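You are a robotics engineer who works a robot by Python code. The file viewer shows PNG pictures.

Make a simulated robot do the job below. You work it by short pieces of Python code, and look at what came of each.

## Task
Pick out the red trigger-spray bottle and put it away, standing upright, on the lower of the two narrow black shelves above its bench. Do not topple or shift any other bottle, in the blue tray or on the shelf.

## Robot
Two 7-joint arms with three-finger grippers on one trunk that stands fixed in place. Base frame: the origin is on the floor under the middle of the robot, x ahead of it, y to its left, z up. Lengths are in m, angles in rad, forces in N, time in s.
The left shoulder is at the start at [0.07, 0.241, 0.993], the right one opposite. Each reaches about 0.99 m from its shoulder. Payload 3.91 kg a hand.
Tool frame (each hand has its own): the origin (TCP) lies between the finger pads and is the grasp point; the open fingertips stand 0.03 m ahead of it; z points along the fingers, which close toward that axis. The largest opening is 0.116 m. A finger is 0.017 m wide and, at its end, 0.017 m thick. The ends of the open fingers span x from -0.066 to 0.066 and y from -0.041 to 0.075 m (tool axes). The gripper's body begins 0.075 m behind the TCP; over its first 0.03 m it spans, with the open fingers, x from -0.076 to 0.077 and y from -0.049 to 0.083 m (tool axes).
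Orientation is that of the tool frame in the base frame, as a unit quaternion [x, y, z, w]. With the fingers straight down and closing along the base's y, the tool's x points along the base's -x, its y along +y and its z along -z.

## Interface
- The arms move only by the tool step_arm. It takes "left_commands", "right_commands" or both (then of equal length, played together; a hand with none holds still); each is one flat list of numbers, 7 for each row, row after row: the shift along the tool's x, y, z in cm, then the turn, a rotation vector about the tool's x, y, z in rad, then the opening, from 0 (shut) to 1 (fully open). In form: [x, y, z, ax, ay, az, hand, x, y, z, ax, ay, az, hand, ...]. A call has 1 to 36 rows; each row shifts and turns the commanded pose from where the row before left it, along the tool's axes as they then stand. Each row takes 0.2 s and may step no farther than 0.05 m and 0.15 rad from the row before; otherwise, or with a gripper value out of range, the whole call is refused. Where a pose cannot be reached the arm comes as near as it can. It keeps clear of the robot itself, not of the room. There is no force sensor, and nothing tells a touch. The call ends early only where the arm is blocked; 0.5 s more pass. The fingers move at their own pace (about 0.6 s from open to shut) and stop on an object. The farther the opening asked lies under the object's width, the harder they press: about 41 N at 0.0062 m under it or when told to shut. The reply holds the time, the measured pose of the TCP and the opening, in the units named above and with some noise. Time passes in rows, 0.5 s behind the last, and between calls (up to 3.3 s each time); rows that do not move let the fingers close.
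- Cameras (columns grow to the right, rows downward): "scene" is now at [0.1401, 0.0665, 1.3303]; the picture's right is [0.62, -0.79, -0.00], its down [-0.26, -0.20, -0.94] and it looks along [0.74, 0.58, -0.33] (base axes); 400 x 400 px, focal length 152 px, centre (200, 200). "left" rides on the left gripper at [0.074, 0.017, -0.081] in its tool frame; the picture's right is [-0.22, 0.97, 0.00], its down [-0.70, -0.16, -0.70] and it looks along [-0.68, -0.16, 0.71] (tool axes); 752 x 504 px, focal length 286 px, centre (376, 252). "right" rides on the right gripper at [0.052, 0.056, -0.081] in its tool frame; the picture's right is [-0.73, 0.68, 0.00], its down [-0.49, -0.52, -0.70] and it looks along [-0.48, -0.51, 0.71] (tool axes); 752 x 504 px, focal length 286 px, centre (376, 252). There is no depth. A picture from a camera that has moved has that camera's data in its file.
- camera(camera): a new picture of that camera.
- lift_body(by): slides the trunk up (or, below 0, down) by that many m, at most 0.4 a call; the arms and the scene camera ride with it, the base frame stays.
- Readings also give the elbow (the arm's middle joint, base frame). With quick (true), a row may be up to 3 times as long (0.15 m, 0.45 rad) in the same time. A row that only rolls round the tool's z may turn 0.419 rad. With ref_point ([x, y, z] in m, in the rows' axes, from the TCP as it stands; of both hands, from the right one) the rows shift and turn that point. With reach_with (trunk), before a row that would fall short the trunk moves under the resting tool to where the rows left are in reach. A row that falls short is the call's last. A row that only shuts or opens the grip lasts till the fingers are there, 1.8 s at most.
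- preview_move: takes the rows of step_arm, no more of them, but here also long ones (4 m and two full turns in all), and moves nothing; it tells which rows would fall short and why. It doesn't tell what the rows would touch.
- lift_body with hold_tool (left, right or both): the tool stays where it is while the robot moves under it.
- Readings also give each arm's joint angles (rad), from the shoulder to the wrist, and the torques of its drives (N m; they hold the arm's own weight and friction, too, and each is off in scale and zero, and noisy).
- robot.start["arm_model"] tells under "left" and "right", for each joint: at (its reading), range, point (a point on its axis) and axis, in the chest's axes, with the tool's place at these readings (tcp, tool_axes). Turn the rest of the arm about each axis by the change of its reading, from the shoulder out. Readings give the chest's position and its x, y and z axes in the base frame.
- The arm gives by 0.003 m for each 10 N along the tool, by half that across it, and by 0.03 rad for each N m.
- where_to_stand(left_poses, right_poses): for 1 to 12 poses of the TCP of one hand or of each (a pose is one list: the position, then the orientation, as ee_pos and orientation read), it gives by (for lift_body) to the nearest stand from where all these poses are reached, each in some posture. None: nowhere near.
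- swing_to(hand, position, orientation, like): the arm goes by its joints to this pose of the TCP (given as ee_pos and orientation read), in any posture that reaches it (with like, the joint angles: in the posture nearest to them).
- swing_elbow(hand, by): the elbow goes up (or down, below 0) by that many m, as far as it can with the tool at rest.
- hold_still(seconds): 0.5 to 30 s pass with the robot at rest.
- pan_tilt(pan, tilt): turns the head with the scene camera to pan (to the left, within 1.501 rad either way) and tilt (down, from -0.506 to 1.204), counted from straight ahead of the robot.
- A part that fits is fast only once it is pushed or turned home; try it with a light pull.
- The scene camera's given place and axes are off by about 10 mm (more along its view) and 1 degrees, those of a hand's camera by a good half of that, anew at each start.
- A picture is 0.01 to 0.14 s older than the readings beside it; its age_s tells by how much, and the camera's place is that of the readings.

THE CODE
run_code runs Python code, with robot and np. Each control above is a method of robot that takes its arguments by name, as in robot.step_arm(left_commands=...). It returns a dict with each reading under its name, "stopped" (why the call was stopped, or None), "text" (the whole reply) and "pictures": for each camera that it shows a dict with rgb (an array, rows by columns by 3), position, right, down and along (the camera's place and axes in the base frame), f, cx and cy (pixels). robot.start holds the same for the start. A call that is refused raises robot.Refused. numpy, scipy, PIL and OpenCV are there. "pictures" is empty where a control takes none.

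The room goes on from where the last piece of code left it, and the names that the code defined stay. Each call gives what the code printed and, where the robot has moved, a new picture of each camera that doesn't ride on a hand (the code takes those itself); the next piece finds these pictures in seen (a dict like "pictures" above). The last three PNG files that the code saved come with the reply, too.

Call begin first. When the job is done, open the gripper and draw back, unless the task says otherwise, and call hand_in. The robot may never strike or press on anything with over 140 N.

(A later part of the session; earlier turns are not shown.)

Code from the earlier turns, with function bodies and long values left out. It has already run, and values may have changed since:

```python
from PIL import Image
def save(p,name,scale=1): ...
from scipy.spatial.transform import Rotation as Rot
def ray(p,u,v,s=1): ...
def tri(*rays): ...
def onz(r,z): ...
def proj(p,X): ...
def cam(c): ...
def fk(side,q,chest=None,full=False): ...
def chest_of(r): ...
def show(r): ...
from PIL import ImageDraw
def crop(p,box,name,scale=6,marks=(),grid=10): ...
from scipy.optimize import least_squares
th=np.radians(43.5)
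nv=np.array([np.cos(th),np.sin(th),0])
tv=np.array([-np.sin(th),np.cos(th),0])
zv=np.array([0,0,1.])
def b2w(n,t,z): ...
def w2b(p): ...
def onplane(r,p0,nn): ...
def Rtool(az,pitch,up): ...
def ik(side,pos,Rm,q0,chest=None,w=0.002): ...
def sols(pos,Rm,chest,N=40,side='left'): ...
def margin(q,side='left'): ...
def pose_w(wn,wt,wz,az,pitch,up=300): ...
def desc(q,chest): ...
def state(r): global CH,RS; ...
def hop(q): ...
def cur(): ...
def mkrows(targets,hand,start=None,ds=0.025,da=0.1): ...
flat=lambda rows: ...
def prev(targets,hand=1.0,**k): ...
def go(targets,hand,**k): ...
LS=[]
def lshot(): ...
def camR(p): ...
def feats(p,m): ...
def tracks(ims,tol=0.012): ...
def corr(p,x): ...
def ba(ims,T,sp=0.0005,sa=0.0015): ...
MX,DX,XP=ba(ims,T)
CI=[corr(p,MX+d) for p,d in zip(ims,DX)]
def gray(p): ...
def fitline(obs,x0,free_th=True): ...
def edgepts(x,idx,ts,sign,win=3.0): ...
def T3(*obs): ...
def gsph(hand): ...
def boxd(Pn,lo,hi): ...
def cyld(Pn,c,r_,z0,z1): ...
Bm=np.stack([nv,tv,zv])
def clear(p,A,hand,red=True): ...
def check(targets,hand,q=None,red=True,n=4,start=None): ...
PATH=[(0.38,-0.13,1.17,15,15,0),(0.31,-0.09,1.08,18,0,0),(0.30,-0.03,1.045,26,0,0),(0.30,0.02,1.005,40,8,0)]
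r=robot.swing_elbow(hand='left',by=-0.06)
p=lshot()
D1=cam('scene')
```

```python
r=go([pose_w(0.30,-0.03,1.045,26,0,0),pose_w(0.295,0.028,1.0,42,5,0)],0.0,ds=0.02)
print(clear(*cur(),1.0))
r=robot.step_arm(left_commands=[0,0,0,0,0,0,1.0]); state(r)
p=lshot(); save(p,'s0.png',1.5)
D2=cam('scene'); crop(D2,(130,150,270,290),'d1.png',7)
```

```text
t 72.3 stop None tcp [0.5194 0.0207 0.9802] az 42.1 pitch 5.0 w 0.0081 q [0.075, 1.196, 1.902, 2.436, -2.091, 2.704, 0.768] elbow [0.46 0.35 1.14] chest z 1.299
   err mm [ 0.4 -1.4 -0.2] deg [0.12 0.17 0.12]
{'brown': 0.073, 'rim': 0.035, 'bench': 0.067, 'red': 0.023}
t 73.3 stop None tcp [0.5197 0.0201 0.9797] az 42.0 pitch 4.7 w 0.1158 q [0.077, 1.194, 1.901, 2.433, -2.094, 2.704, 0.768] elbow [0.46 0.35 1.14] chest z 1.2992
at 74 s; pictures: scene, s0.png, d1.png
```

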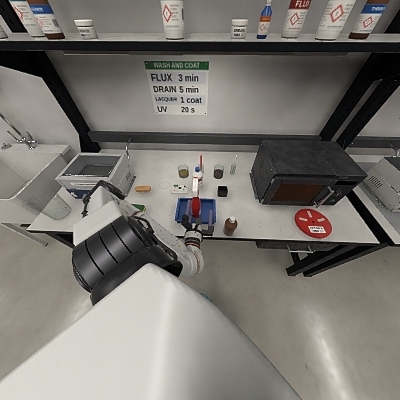

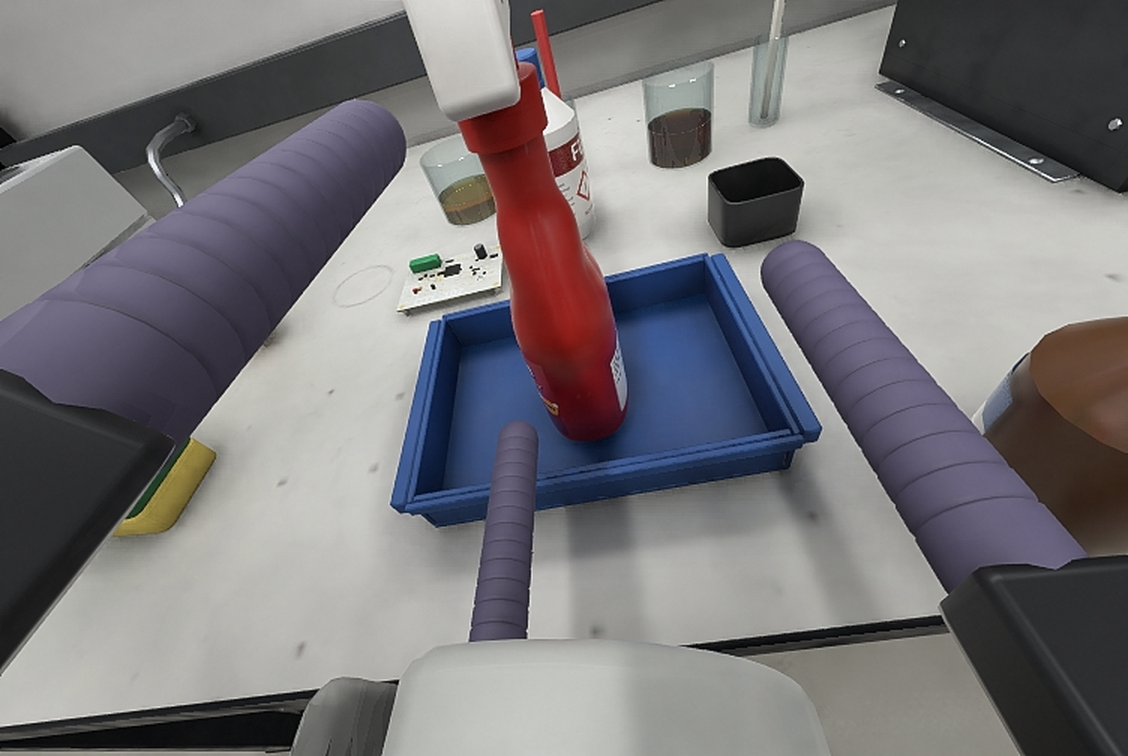

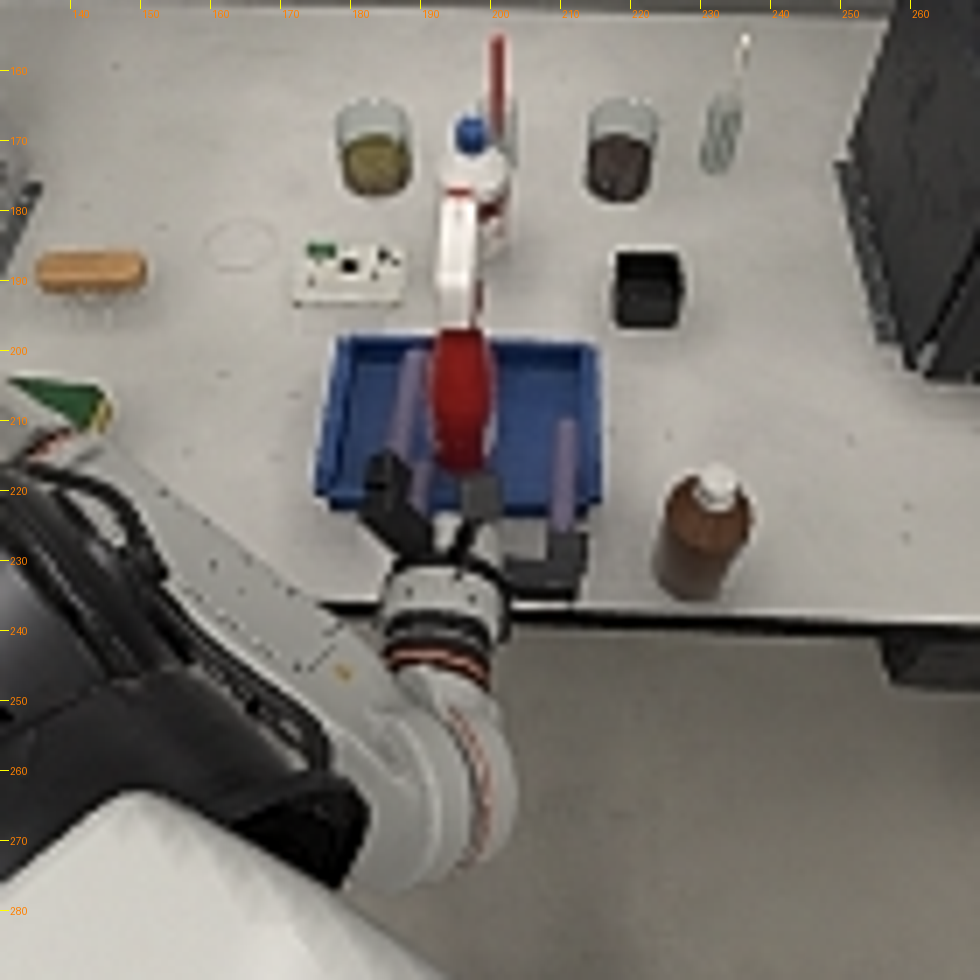

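```python
for p in LS[12:]: CI.append(corr(p,MX))
print(len(CI))
crop(CI[15],(270,60,460,340),'c1.png',4)
crop(CI[14],(0,290,260,504),'c2.png',4)
crop(CI[13],(430,380,620,504),'c3.png',5)
```

```text
16
at 74 s; pictures: c1.png, c2.png, c3.png
```

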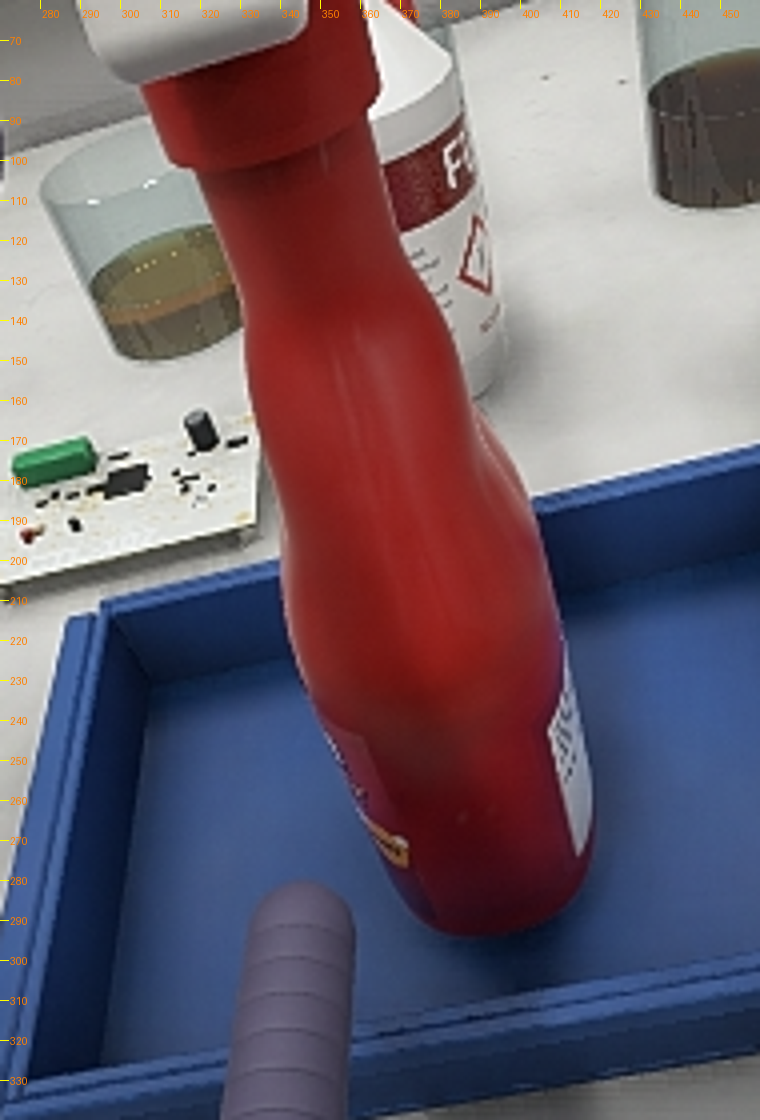

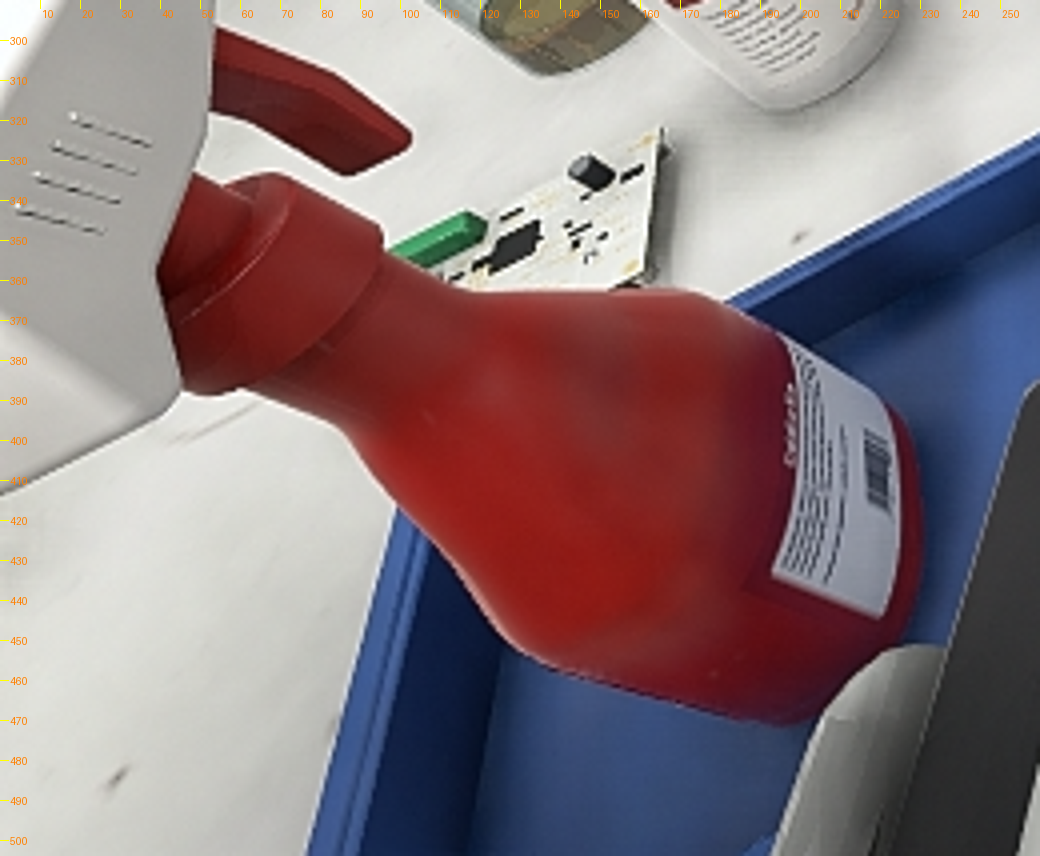

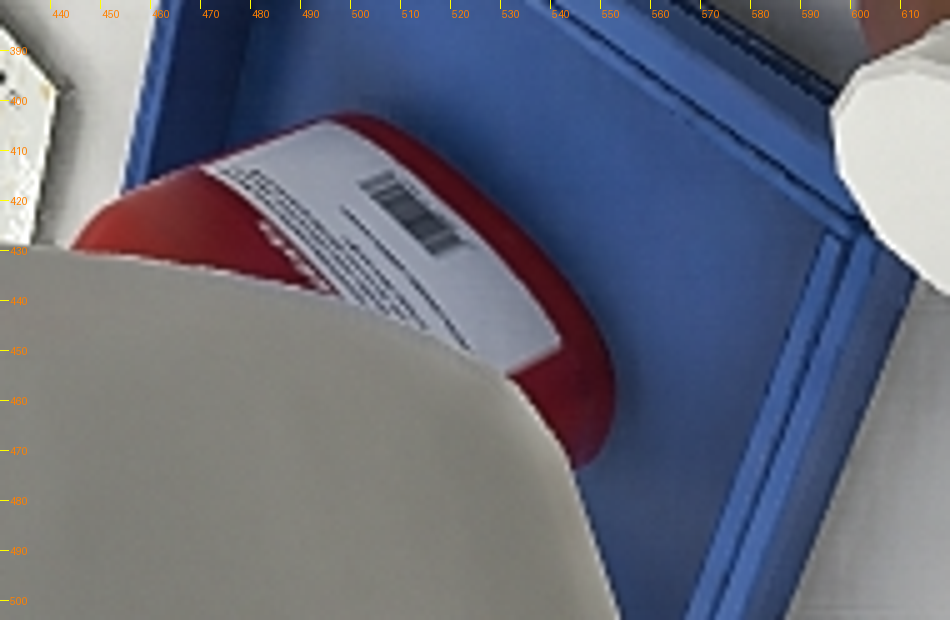

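```python
SIL={15:((270,60),4,[(200,175),(228,255),(244,320),(247,380),(268,460),(281,540),(283,600),(300,672),(330,740),(365,825),(400,895),(440,930),(490,937),(545,920),(585,875),(595,820),(585,730),(565,630),(545,540),(520,470),(475,405),(458,345),(430,290),(400,240),(383,170)]),
14:((0,290),4,[(400,258),(470,291),(560,290),(680,289),(735,308),(790,340),(880,393),(915,450),(925,540),(910,615),(260,393),(335,428),(395,500),(450,565),(505,635),(560,668),(660,697),(770,725)]),
12:((460,270),5,[(285,748),(288,600),(300,545),(360,490),(440,407),(490,397),(600,430),(700,480),(765,540),(777,580),(740,670),(680,770),(630,815),(520,840),(410,863)]),
13:((430,380),5,[(75,245),(115,197),(200,163),(330,116),(380,120),(480,205),(560,285),(610,355),(615,410),(585,462)]),
10:((350,130),6,[(415,665),(360,620),(312,550),(303,480),(298,410),(340,365),(400,338),(470,324),(510,340),(540,420),(562,510),(540,580),(505,650)]),
8:((590,80),6,[(372,638),(430,685),(520,698),(650,690),(800,660),(880,620),(920,560),(900,515),(820,480),(710,472)])}
RO=[];RD=[]
for i,(o,s,pts) in SIL.items():
    for u,v in pts:
        a,b=ray(CI[i],o[0]+u/s,o[1]+v/s);RO.append(w2b(a));RD.append(w2b(b))
RO=np.array(RO);RD=np.array(RD)
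hk=np.array([0,0.005,0.025,0.05,0.07,0.085,0.1,0.115,0.13,0.145,0.165])
def sres(x):
    cn,ct,yaw,z0,ex=x[:5];a=x[5:16];b=x[16:27]
    h=np.linspace(0,0.165,166);aa=np.interp(h,hk,a);bb=np.interp(h,hk,b)
    s=(z0+h[None]-RO[:,2:])/RD[:,2:]
    dn=RO[:,:1]+s*RD[:,:1]-cn;dt=RO[:,1:2]+s*RD[:,1:2]-ct
    u=dn*np.cos(yaw)+dt*np.sin(yaw);v=-dn*np.sin(yaw)+dt*np.cos(yaw)
    e=2+(ex-2)*np.clip((0.14-h)/0.05,0,1)
    F=(np.abs(u/aa)**e+np.abs(v/bb)**e)**(1/e)
    g=np.hypot(np.abs(u/aa/F)**(e-1)/aa,np.abs(v/bb/F)**(e-1)/bb)
    d=((F-1)/g).min(1)
    sl=lambda y:np.diff(np.diff(y)/np.diff(hk))[1:]
    return np.r_[d*1000,sl(a)*1.0,sl(b)*2.0,(a[1]-a[0]-0.002)*200,(b[1]-b[0]-0.002)*200]
x0=np.r_[0.618,0.03,0,0.845,2.3,[.038,.04,.04,.04,.04,.04,.036,.028,.02,.014,.013],[.018,.02,.02,.02,.02,.02,.02,.018,.015,.013,.013]]
s=least_squares(sres,x0,x_scale=np.r_[.001,.001,.02,.001,.1,[.001]*22],loss='soft_l1',f_scale=0.6);BX=s.x
print('n,t',BX[:2],'az',np.degrees(BX[2]+th),'z0',BX[3],'ex',BX[4]);print(np.c_[hk,hk+BX[3],BX[5:16],BX[16:27]]);print(np.abs(s.fun[:len(RO)]).mean())
def T1(*obs):
    X,e=tri(*[ray(CI[i],u,v) for i,u,v in obs]);return w2b(X).round(4),e
print('speck',T1((14,199.7,349),(12,504,345.5),(10,375,215),(8,626,197.5)))
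print('label corner',T1((14,220,444),(13,542,448.5),(12,606,377)))
print('tray back wall top right',T3((15,706,254),(14,404,479),(12,771,440),(8,955,197)))
print('tray FR lip',T3((15,821,430),(11,1112,336),(10,663,210)))
print('tray FL lip',T3((15,392,503),(12,956,729),(10,690,350)))
print('tray floor BL',T3((15,461,348)),onz(ray(CI[15],461,348,1.5),0.845)@Bm.T)
for z in (0.87,0.875,0.88): print(z,[w2b(onz(ray(CI[15],u,v,1.5),z)).round(4) for u,v in ((410,505),(803,437),(410,497),(790,430))])
```

```text
n,t [0.6185 0.032 ] az 44.562926283580175 z0 0.8446501900186533 ex 2.590451250755356
[[0.     0.8447 0.0372 0.0202]
 [0.005  0.8497 0.04   0.0255]
 [0.025  0.8697 0.0411 0.0266]
 [0.05   0.8947 0.0404 0.0265]
 [0.07   0.9147 0.0401 0.0266]
 [0.085  0.9297 0.0403 0.0248]
 [0.1    0.9447 0.0318 0.0205]
 [0.115  0.9597 0.024  0.0187]
 [0.13   0.9747 0.0151 0.0163]
 [0.145  0.9897 0.0122 0.0128]
 [0.165  1.0097 0.0152 0.0129]]
0.617949307924229
speck (array([0.7246, 0.0462, 0.8483]), [0.0077, 0.0024, 0.0027, 0.0055])
label corner (array([0.5879, 0.0132, 0.8596]), [0.0007, 0.0002, 0.0006])
tray back wall top right (array([ 0.6997, -0.0651,  0.8741]), [0.0006, 0.0008, 0.0007, 0.0007])
tray FR lip (array([ 0.5479, -0.0796,  0.8702]), [0.0017, 0.0024, 0.0026])
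tray FL lip (array([0.5468, 0.1452, 0.865 ]), [0.0022, 0.0095, 0.0075])
tray floor BL (array([ 0.2928, -0.0708,  1.1909]), [0.0]) [0.6888 0.1313 0.845 ]
0.87 [array([0.5436, 0.1312, 0.87  ]), array([ 0.5478, -0.0711,  0.87  ]), array([0.5484, 0.1323, 0.87  ]), array([ 0.5526, -0.067 ,  0.87  ])]
0.875 [array([0.5409, 0.1279, 0.875 ]), array([ 0.545 , -0.0692,  0.875 ]), array([0.5456, 0.1289, 0.875 ]), array([ 0.5497, -0.0652,  0.875 ])]
0.88 [array([0.5382, 0.1246, 0.88  ]), array([ 0.5421, -0.0673,  0.88  ]), array([0.5427, 0.1256, 0.88  ]), array([ 0.5467, -0.0634,  0.88  ])]
at 74 s; pictures: none, as the robot has not moved
```

```python
def bottle_pts(x=None):
    x=BX if x is None else x
    cn,ct,yaw,z0,ex=x[:5];out=[]
    for h in np.linspace(0,0.165,56):
        a=np.interp(h,hk,x[5:16]);b=np.interp(h,hk,x[16:27]);e=2+(ex-2)*np.clip((0.14-h)/0.05,0,1)
        for w in np.linspace(0,2*np.pi,60,endpoint=False):
            out.append((a*np.sign(np.cos(w))*abs(np.cos(w))**(2/e),b*np.sign(np.sin(w))*abs(np.sin(w))**(2/e),h))
    return np.array(out)
BP=bottle_pts(); Rb0=Rot.from_euler('z',BX[2]+th).as_matrix(); pb0=b2w(BX[0],BX[1],BX[3])
from scipy.spatial import cKDTree
BT=cKDTree((pb0+BP@Rb0.T)@Bm.T)
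def clear(p,A,hand,red=True):
    S=gsph(hand);ex=[(0.071*np.cos(np.radians(a)),0.071*np.sin(np.radians(a)),z,0.0135) for a in (90,210,330) for z in (-0.1,-0.115)]
    S=np.r_[S,ex];Pn=(p+S[:,:3]@A.T)@Bm.T;R0=S[:,3];o={}
    o['brown']=np.minimum(cyld(Pn,(0.512,-0.15),0.031,0.8,0.945),cyld(Pn,(0.512,-0.15),0.014,0.8,0.97))
    o['rim']=np.minimum.reduce([boxd(Pn,(0.542,-0.08,0.8),(0.552,0.14,0.875)),boxd(Pn,(0.542,-0.08,0.8),(0.70,-0.065,0.875)),boxd(Pn,(0.542,0.127,0.8),(0.70,0.145,0.875)),boxd(Pn,(0.69,-0.085,0.8),(0.705,0.14,0.875))])
    o['bench']=boxd(Pn,(0.45,-1,0.7),(1.2,1,0.845))
    if red: o['red']=BT.query(Pn)[0]; o['head']=boxd(Pn,(0.577,0.017,1.02),(0.675,0.047,1.075))
    return {k:round(float((v-R0).min()),3) for k,v in o.items()}
Rg=Rtool(np.radians(44.5),np.radians(18),305.8); pg=b2w(0.622,0.022,0.922)
TG=[(b2w(0.522,0.02,0.965),Rtool(np.radians(43),np.radians(12),305.8)),(pg-0.088*Rg[:,2],Rg),(pg,Rg)]
check(TG,0.85); prev(TG,0.85)
```

```text
0.0 [ 0.09  1.2   1.9   2.44 -2.    2.65  0.6 ] el [0.47 0.35 1.14] tcp [0.52  0.02  0.976] {'brown': 0.076, 'rim': 0.048, 'bench': 0.078, 'red': 0.037, 'head': 0.02}
0.0 [ 0.08  1.21  1.91  2.45 -1.93  2.61  0.4 ] el [0.47 0.35 1.14] tcp [0.521 0.02  0.972] {'brown': 0.079, 'rim': 0.054, 'bench': 0.084, 'red': 0.04, 'head': 0.018}
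0.0 [ 0.08  1.21  1.93  2.45 -1.88  2.59  0.18] el [0.47 0.35 1.14] tcp [0.521 0.02  0.969] {'brown': 0.087, 'rim': 0.045, 'bench': 0.074, 'red': 0.045, 'head': 0.017}
0.0 [ 0.06  1.2   1.95  2.46 -1.84  2.59 -0.05] el [0.46 0.35 1.14] tcp [0.522 0.02  0.965] {'brown': 0.079, 'rim': 0.032, 'bench': 0.061, 'red': 0.048, 'head': 0.024}

0.0 [ 0.09  1.21  1.95  2.45 -1.77  2.57 -0.01] el [0.47 0.35 1.14] tcp [0.526 0.02  0.961] {'brown': 0.075, 'rim': 0.027, 'bench': 0.057, 'red': 0.044, 'head': 0.021}
0.0 [ 0.11  1.22  1.94  2.45 -1.7   2.54  0.02] el [0.47 0.35 1.15] tcp [0.53  0.02  0.957] {'brown': 0.071, 'rim': 0.023, 'bench': 0.053, 'red': 0.04, 'head': 0.021}
0.0 [ 0.12  1.23  1.94  2.45 -1.63  2.51  0.06] el [0.47 0.35 1.15] tcp [0.534 0.02  0.953] {'brown': 0.067, 'rim': 0.018, 'bench': 0.048, 'red': 0.037, 'head': 0.022}
0.0 [ 0.14  1.24  1.95  2.45 -1.56  2.48  0.1 ] el [0.48 0.35 1.15] tcp [0.538 0.021 0.949] {'brown': 0.063, 'rim': 0.014, 'bench': 0.044, 'red': 0.034, 'head': 0.024}

0.0 [ 0.17  1.26  1.95  2.41 -1.45  2.38  0.2 ] el [0.48 0.35 1.16] tcp [0.559 0.021 0.942] {'brown': 0.053, 'rim': 0.011, 'bench': 0.037, 'red': 0.018, 'head': 0.024}
0.0 [ 0.19  1.28  1.96  2.37 -1.34  2.28  0.28] el [0.48 0.35 1.17] tcp [0.58  0.021 0.936] {'brown': 0.045, 'rim': 0.011, 'bench': 0.031, 'red': 0.009, 'head': 0.024}
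0.0 [ 0.2   1.3   1.97  2.32 -1.26  2.19  0.35] el [0.49 0.35 1.17] tcp [0.601 0.022 0.929] {'brown': 0.042, 'rim': 0.011, 'bench': 0.024, 'red': 0.009, 'head': 0.024}
0.0 [ 0.22  1.3   1.99  2.28 -1.18  2.11  0.42] el [0.49 0.35 1.18] tcp [0.622 0.022 0.922] {'brown': 0.043, 'rim': 0.011, 'bench': 0.017, 'red': 0.009, 'head': 0.014}

16 every row is in reach
at 74 s; pictures: scene
```

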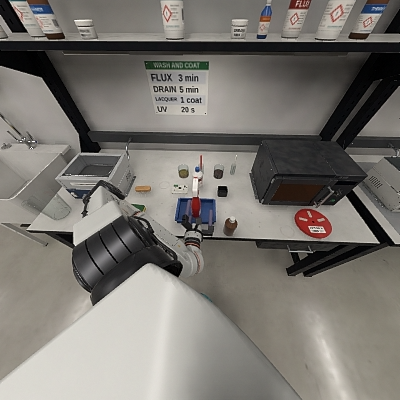

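```python
CARRY=[(b2w(*c),Rg) for c in [(0.622,0.022,0.98),(0.68,0.0,1.05),(0.74,-0.01,1.2),(0.74,0.02,1.40),(0.74,0.15,1.56),(0.77,0.30,1.60),(0.975,0.30,1.60),(0.975,0.30,1.575)]]
prev(TG+CARRY,0.85,ds=0.1,da=0.4)
q=check(TG+CARRY,0.6,red=False,n=1)
r=go(TG[:2],0.85,ds=0.015,da=0.08)
p=lshot(); pc=corr(p,MX)
def overlay(pc,pts,name,scale=1.5):
    im=Image.fromarray(np.asarray(pc['rgb']).astype(np.uint8)).resize((int(pc['rgb'].shape[1]*scale),int(pc['rgb'].shape[0]*scale)),Image.LANCZOS);d=ImageDraw.Draw(im)
    for X in pts:
        if (X-pc['position'])@pc['along']>0.01:
            u,v=proj(pc,X)*scale;d.ellipse([u-1,v-1,u+1,v+1],fill=(0,255,0))
    im.save(name)
def fingerpts(hand):
    p,A=cur();r_=0.058*hand+0.0085
    return [p+A@np.array([r_*np.cos(np.radians(a)),r_*np.sin(np.radians(a)),z]) for a in (90,210,330) for z in np.linspace(-0.03,0.03,7)]
overlay(pc,list(pb0+BP.reshape(56,60,3)[::6,::2].reshape(-1,3)@Rb0.T)+fingerpts(0.85),'s0.png')
```

```text
21 every row is in reach
0.0 [ 0.07  1.21  1.95  2.46 -1.84  2.59 -0.05] el [0.47 0.35 1.14] tcp [0.522 0.02  0.965] {'brown': 0.079, 'rim': 0.043, 'bench': 0.072}

0.0 [ 0.13  1.24  1.95  2.45 -1.56  2.48  0.1 ] el [0.48 0.35 1.15] tcp [0.538 0.021 0.949] {'brown': 0.063, 'rim': 0.025, 'bench': 0.055}

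0.0 [ 0.19  1.3   2.01  2.28 -1.19  2.1   0.41] el [0.49 0.35 1.18] tcp [0.622 0.022 0.922] {'brown': 0.043, 'rim': 0.021, 'bench': 0.028}

0.0 [ 0.23  1.4   2.06  2.41 -1.12  2.16  0.34] el [0.49 0.36 1.21] tcp [0.622 0.022 0.98 ] {'brown': 0.076, 'rim': 0.074, 'bench': 0.086}

0.0 [ 0.37  1.47  2.2   2.41 -0.82  2.02  0.29] el [0.5  0.36 1.25] tcp [ 0.68 -0.    1.05] {'brown': 0.104, 'rim': 0.126, 'bench': 0.156}

0.0 [ 0.61  1.58  2.44  2.39 -0.36  1.91  0.09] el [0.49 0.37 1.3 ] tcp [ 0.74 -0.01  1.2 ] {'brown': 0.232, 'rim': 0.28, 'bench': 0.306}

0.0 [ 1.11  1.56  2.55  2.3  -0.07  2.1  -0.45] el [0.5  0.37 1.31] tcp [0.74 0.02 1.4 ] {'brown': 0.422, 'rim': 0.478, 'bench': 0.506}

0.0 [ 1.59  1.59  2.55  2.05  0.09  2.2  -0.98] el [0.48 0.39 1.33] tcp [0.74 0.15 1.56] {'brown': 0.613, 'rim': 0.638, 'bench': 0.666}

0.0 [ 1.72  1.73  2.54  1.78  0.33  1.97 -1.18] el [0.44 0.42 1.32] tcp [0.77 0.3  1.6 ] {'brown': 0.723, 'rim': 0.693, 'bench': 0.706}

0.0 [ 1.81  1.32  2.49  1.12  0.19  1.59 -1.31] el [0.53 0.31 1.35] tcp [0.975 0.3   1.6  ] {'brown': 0.783, 'rim': 0.715, 'bench': 0.706}

0.0 [ 1.71  1.4   2.48  1.19  0.28  1.54 -1.22] el [0.52 0.34 1.34] tcp [0.975 0.3   1.575] {'brown': 0.763, 'rim': 0.691, 'bench': 0.681}

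t 77.1 stop None tcp [0.5376 0.0245 0.9495] az 44.6 pitch 18.2 w 0.0987 q [0.105, 1.248, 1.976, 2.463, -1.573, 2.484, 0.093] elbow [0.47 0.36 1.16] chest z 1.2997
   err mm [-0.7  4.   0.3] deg [-0.19  0.06  0.14]
at 78 s; pictures: scene, s0.png
```

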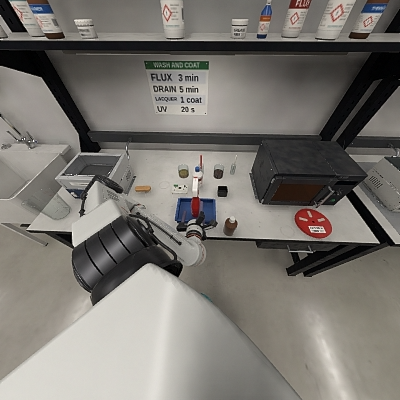

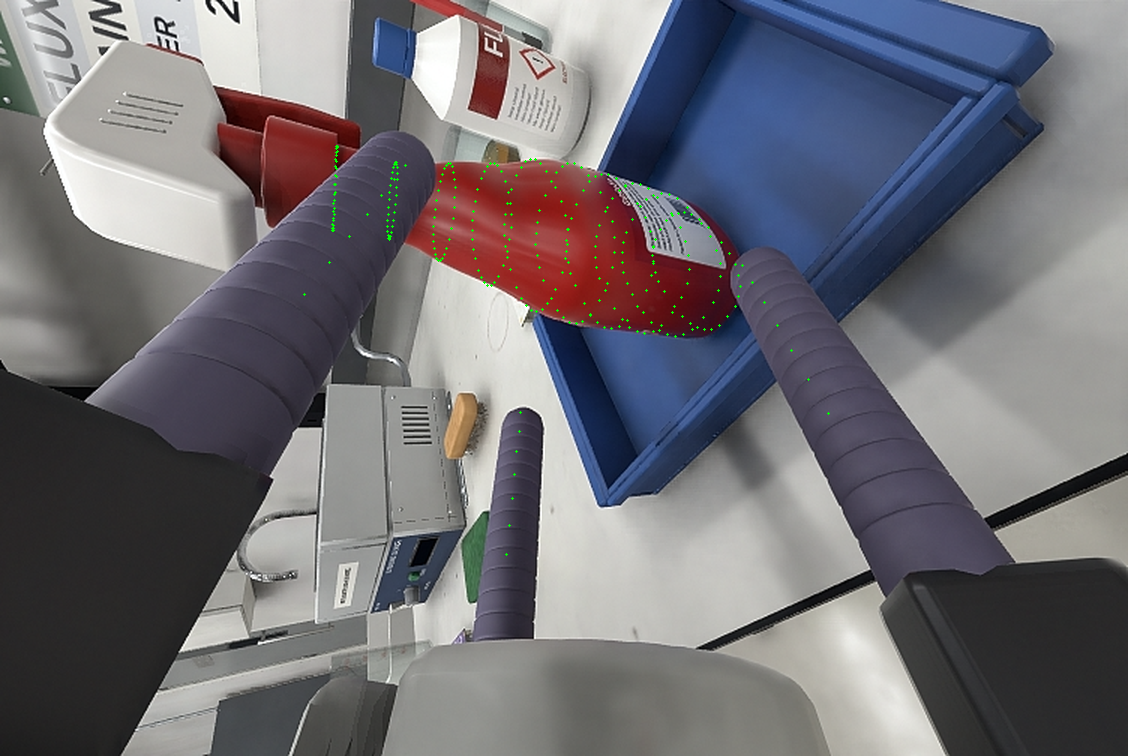

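```python
p0=LS[8];A=Rot.from_quat(p0['quat']).as_matrix()
for nm,pp in (('raw',p0),('corr',corr(p0,MX))):
    print(nm,[ (proj(pp,p0['tcp']+A@np.array([0.0665*np.cos(np.radians(a)),0.0665*np.sin(np.radians(a)),0.0215]))*1.5).round(0) for a in (330,90,210)], 'cam in tool',A.T@(pp['position']-p0['tcp']))
def sph(pp,X,rad,n=40):
    d=X-pp['position'];D=np.linalg.norm(d);d=d/D;e1=np.cross(d,zv);e1/=np.linalg.norm(e1);e2=np.cross(d,e1)
    return [X+rad/np.sqrt(1-(rad/D)**2)*(e1*np.cos(w)+e2*np.sin(w)) for w in np.linspace(0,6.283,n)]
pp=corr(p0,MX)
overlay(pp,[x for a in (330,90,210) for z in (0.0215,-0.01) for x in sph(pp,p0['tcp']+A@np.array([0.0665*np.cos(np.radians(a)),0.0665*np.sin(np.radians(a)),z]),0.0085)],'s0.png')
r=go([TG[1]],0.85)
r=robot.hold_still(seconds=0.5); state(r)
```

```text
raw [array([357., 144.]), array([804., 280.]), array([516., 452.])] cam in tool [ 0.0755  0.017  -0.0805]
corr [array([370., 151.]), array([790., 276.]), array([518., 443.])] cam in tool [ 0.078   0.019  -0.0878]
t 78.2 stop None tcp [0.5386 0.0186 0.9491] az 44.7 pitch 18.4 w 0.0987 q [0.08, 1.227, 2.014, 2.454, -1.567, 2.471, 0.08] elbow [0.47 0.36 1.15] chest z 1.3008
   err mm [ 0.3 -2.  -0.1] deg [-0.18  0.34  0.16]
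t 78.7 stop None tcp [0.5386 0.0174 0.9507] az 44.6 pitch 18.3 w 0.0987 q [0.08, 1.227, 2.014, 2.452, -1.566, 2.466, 0.084] elbow [0.47 0.35 1.15] chest z 1.3007
at 79 s; pictures: scene, s0.png
```

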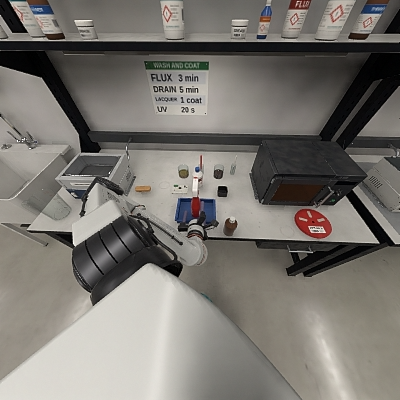

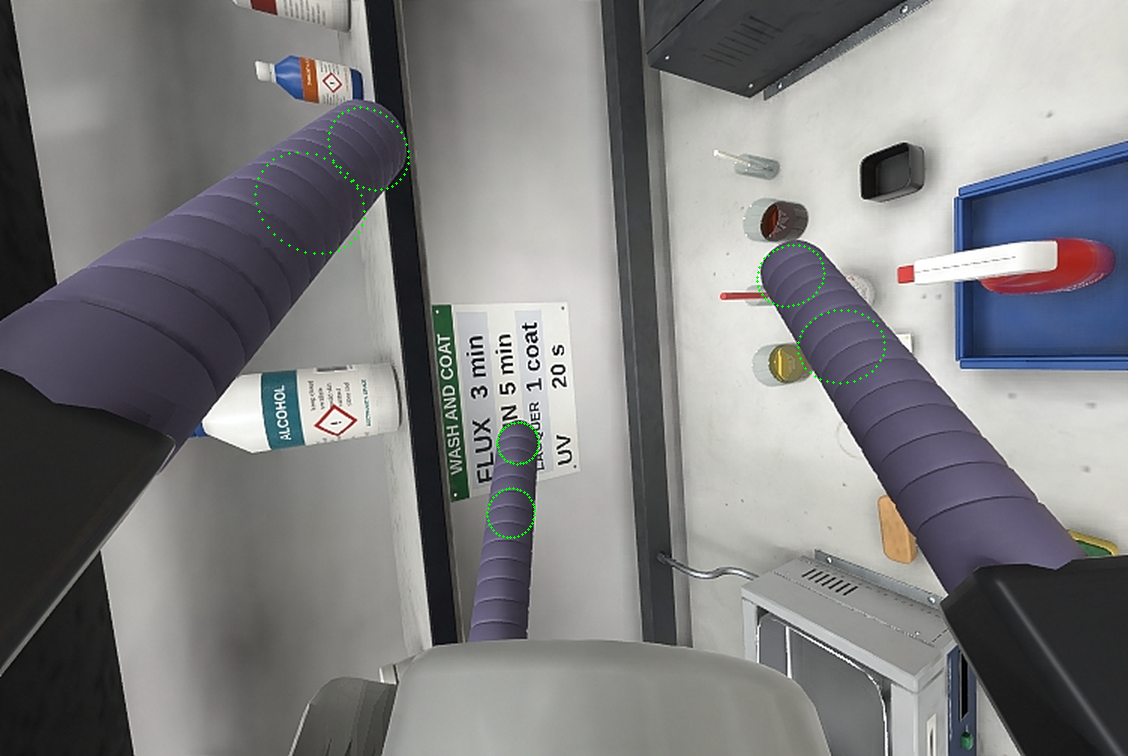

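```python
r=go([(pg-0.045*Rg[:,2],Rg)],0.85,ds=0.012)
print(clear(*cur(),0.85))
p=lshot(); overlay(corr(p,MX),list(pb0+BP.reshape(56,60,3)[::6,::2].reshape(-1,3)@Rb0.T),'s0.png')
if np.linalg.norm(cur()[0]-(pg-0.045*Rg[:,2]))<0.005:
    r=go([(pg,Rg)],0.85,ds=0.012)
    print(clear(*cur(),0.85))
    p=lshot(); overlay(corr(p,MX),list(pb0+BP.reshape(56,60,3)[::6,::2].reshape(-1,3)@Rb0.T),'s1.png')
    D3=cam('scene'); crop(D3,(130,150,270,290),'d1.png',7)
```

```text
t 80.0 stop None tcp [0.5791 0.0213 0.9346] az 44.6 pitch 17.8 w 0.0987 q [0.145, 1.276, 2.0, 2.372, -1.367, 2.29, 0.269] elbow [0.48 0.35 1.16] chest z 1.3007
   err mm [-0.1  0.1 -1.3] deg [ 0.08 -0.23  0.11]
{'brown': 0.045, 'rim': 0.01, 'bench': 0.03, 'red': 0.009, 'head': 0.025}
t 81.8 stop None tcp [0.6241 0.0229 0.9244] az 44.2 pitch 17.9 w 0.0987 q [0.197, 1.314, 2.005, 2.288, -1.189, 2.101, 0.421] elbow [0.48 0.36 1.18] chest z 1.3007
   err mm [2.1 0.9 2.4] deg [ 0.02 -0.15 -0.31]
{'brown': 0.046, 'rim': 0.014, 'bench': 0.02, 'red': 0.008, 'head': 0.011}
at 82 s; pictures: scene, s0.png, s1.png, d1.png
```

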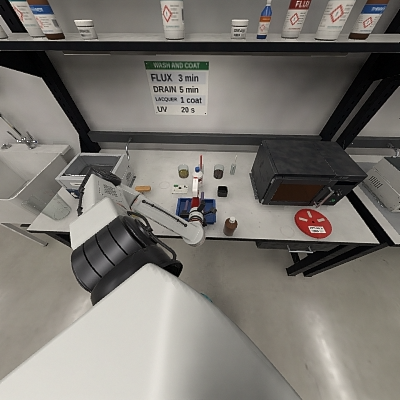

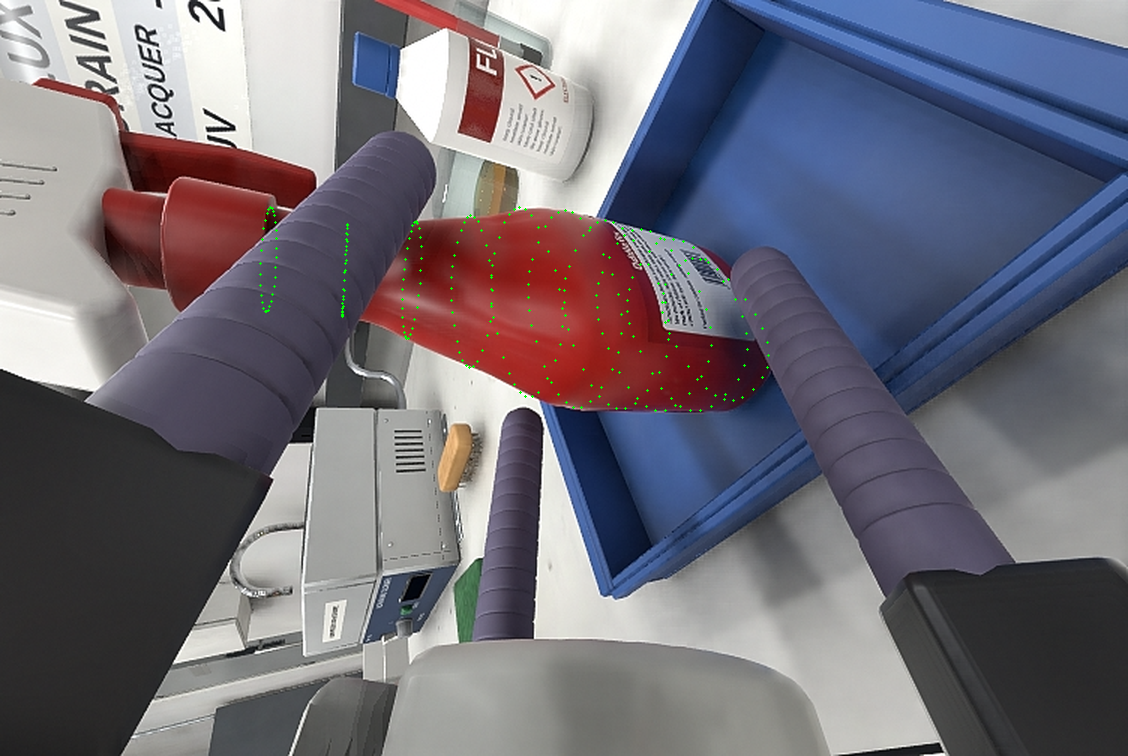

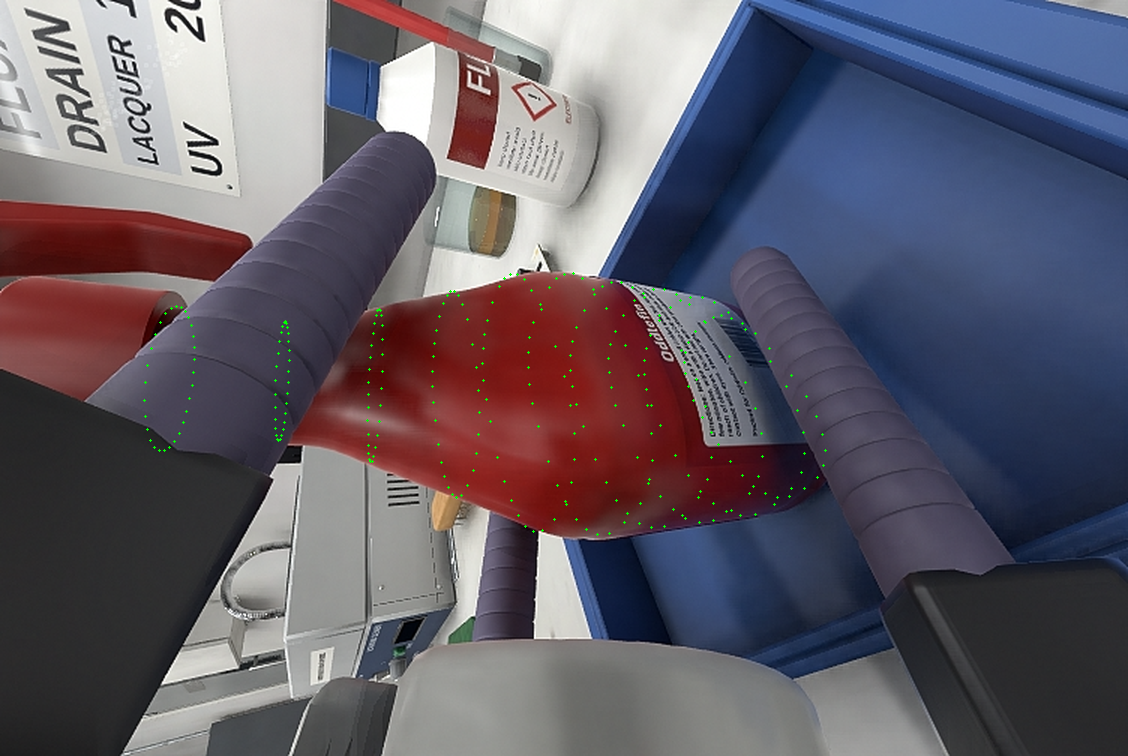

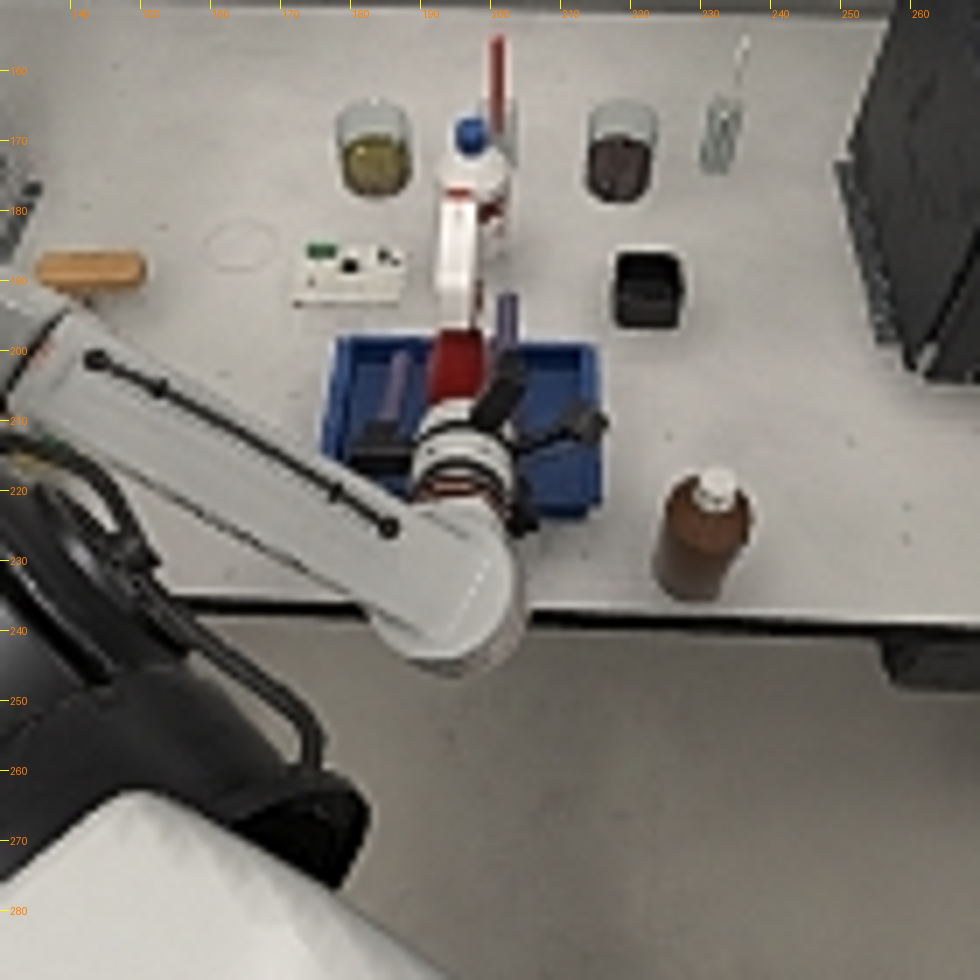

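```python
PRE=LS[-1]
for h in (0.72,0.66,0.62,0.58,0.54,0.50):
    r=robot.step_arm(left_commands=[0,0,0,0,0,0,h]); print(h,round(h*0.116,4),end=' '); state(r)
p=lshot(); G0=p; overlay(corr(p,MX),list(pb0+BP.reshape(56,60,3)[::6,::2].reshape(-1,3)@Rb0.T),'s1.png')
D3=cam('scene'); crop(D3,(130,150,270,290),'d1.png',7)
```

```text
0.72 0.0835 t 82.9 stop None tcp [0.6237 0.0221 0.9236] az 44.2 pitch 18.0 w 0.0842 q [0.197, 1.314, 2.005, 2.288, -1.185, 2.101, 0.421] elbow [0.49 0.36 1.18] chest z 1.3007
0.66 0.0766 t 83.5 stop None tcp [0.6235 0.0221 0.9241] az 44.2 pitch 18.1 w 0.0768 q [0.199, 1.314, 2.005, 2.29, -1.183, 2.101, 0.421] elbow [0.49 0.36 1.18] chest z 1.3007
0.62 0.0719 t 84.1 stop None tcp [0.6235 0.0228 0.9234] az 44.3 pitch 18.2 w 0.0719 q [0.199, 1.316, 2.005, 2.29, -1.178, 2.098, 0.422] elbow [0.48 0.36 1.18] chest z 1.3007
0.58 0.0673 t 84.5 stop None tcp [0.6232 0.0228 0.9236] az 44.1 pitch 17.7 w 0.0679 q [0.197, 1.312, 2.004, 2.286, -1.194, 2.105, 0.419] elbow [0.49 0.36 1.18] chest z 1.3008
0.54 0.0626 t 85.1 stop None tcp [0.6231 0.0228 0.9235] az 44.2 pitch 17.8 w 0.0677 q [0.197, 1.312, 2.002, 2.288, -1.192, 2.103, 0.421] elbow [0.48 0.36 1.18] chest z 1.3007
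0.5 0.058 t 85.5 stop None tcp [0.623  0.0228 0.9235] az 44.2 pitch 17.8 w 0.0677 q [0.197, 1.312, 2.002, 2.288, -1.192, 2.103, 0.421] elbow [0.48 0.36 1.18] chest z 1.3007
at 86 s; pictures: scene, s1.png, d1.png
```

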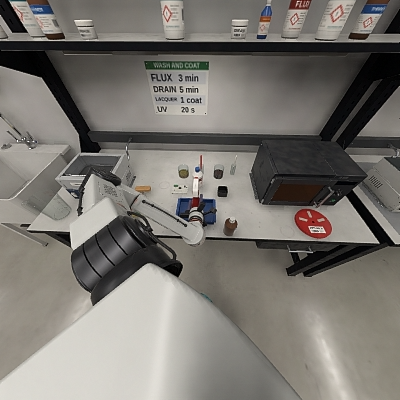

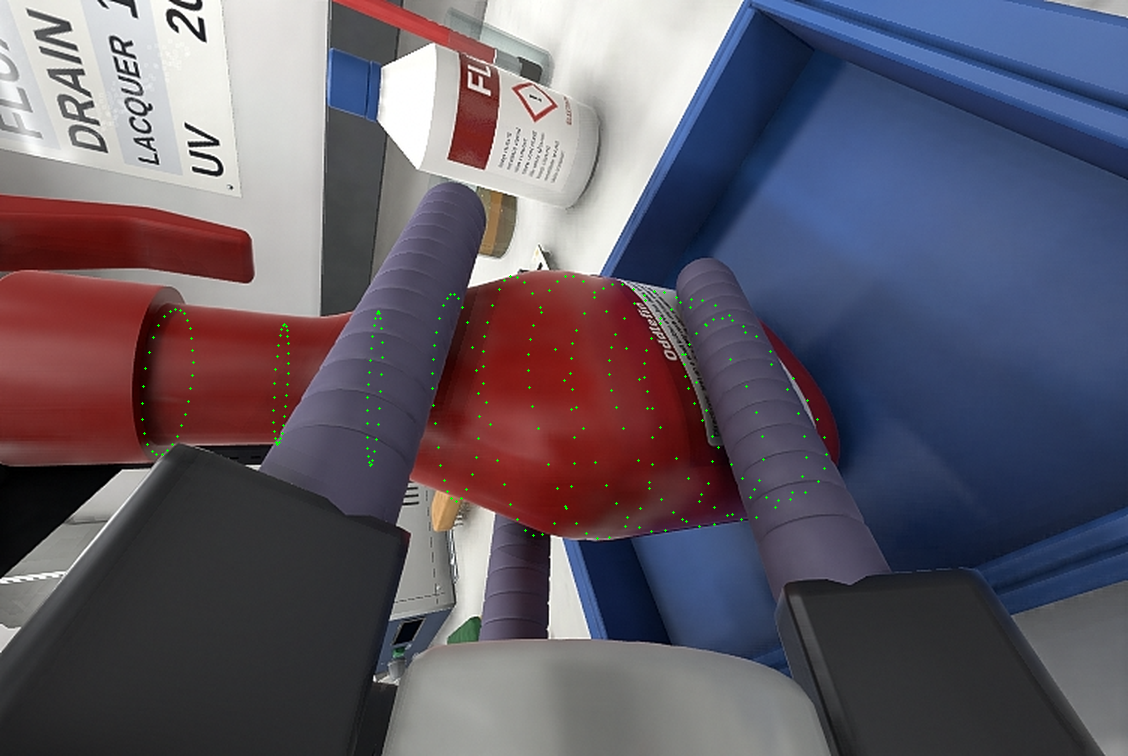

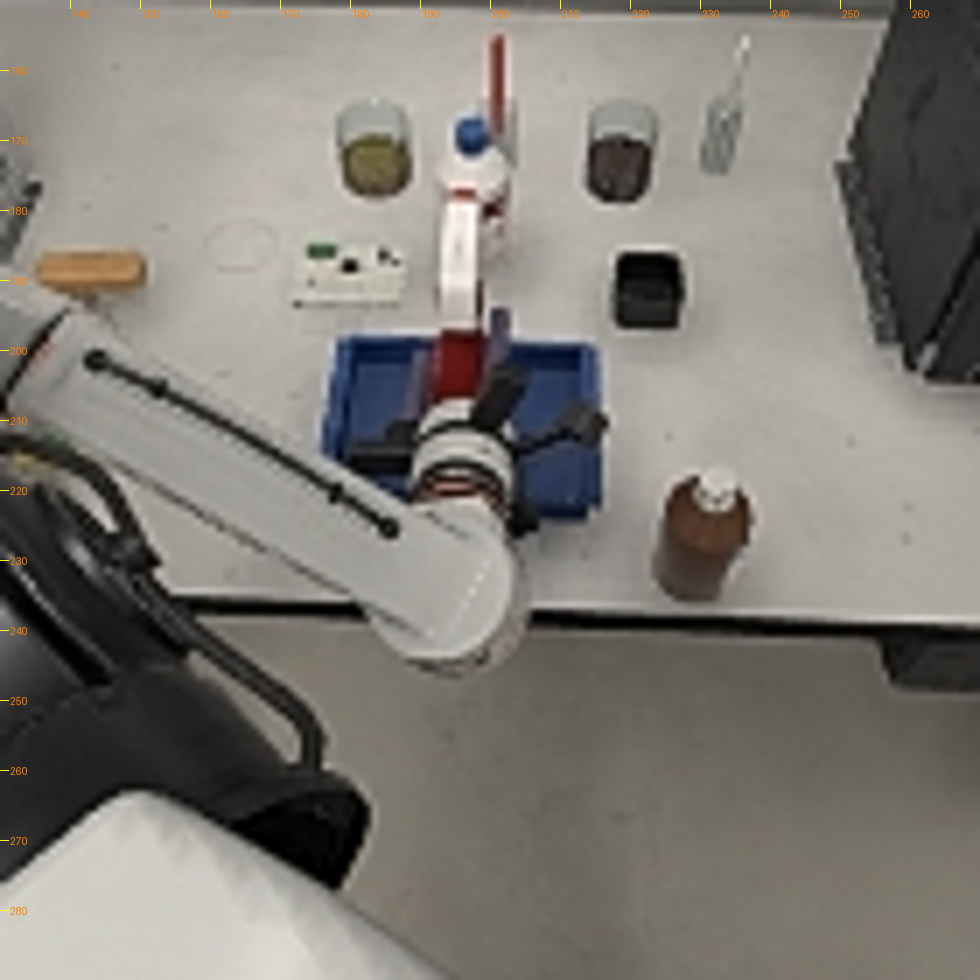

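```python
pG,AG=G0['tcp'],Rot.from_quat(G0['quat']).as_matrix()
tq0=np.array(RS['left_joint torques'])
BTool=(pb0+BP.reshape(56,60,3)[::6,::2].reshape(-1,3)@Rb0.T-pG)@AG
def held(name):
    p=lshot();A=Rot.from_quat(p['quat']).as_matrix();overlay(corr(p,MX),list(p['tcp']+BTool@A.T),name);return p
H=0.5
r=go([(pG+np.array([0,0,0.06]),AG)],H,ds=0.01)
G1=held('s1.png'); print(tq0,RS['left_joint torques'])
D3=cam('scene'); crop(D3,(130,150,270,290),'d1.png',7)
```

```text
t 87.8 stop None tcp [0.6208 0.0216 0.9821] az 44.2 pitch 17.8 w 0.0677 q [0.265, 1.417, 2.019, 2.429, -1.136, 2.168, 0.344] elbow [0.49 0.36 1.22] chest z 1.2989
   err mm [-2.2 -1.3 -1.4] deg [0. 0. 0.]
[ 5.48 11.88  7.82  8.57 -0.68 -0.42  0.14] [6.0, 13.88, 12.09, 8.2, -2.1, -0.61, 0.04]
at 88 s; pictures: scene, s1.png, d1.png
```

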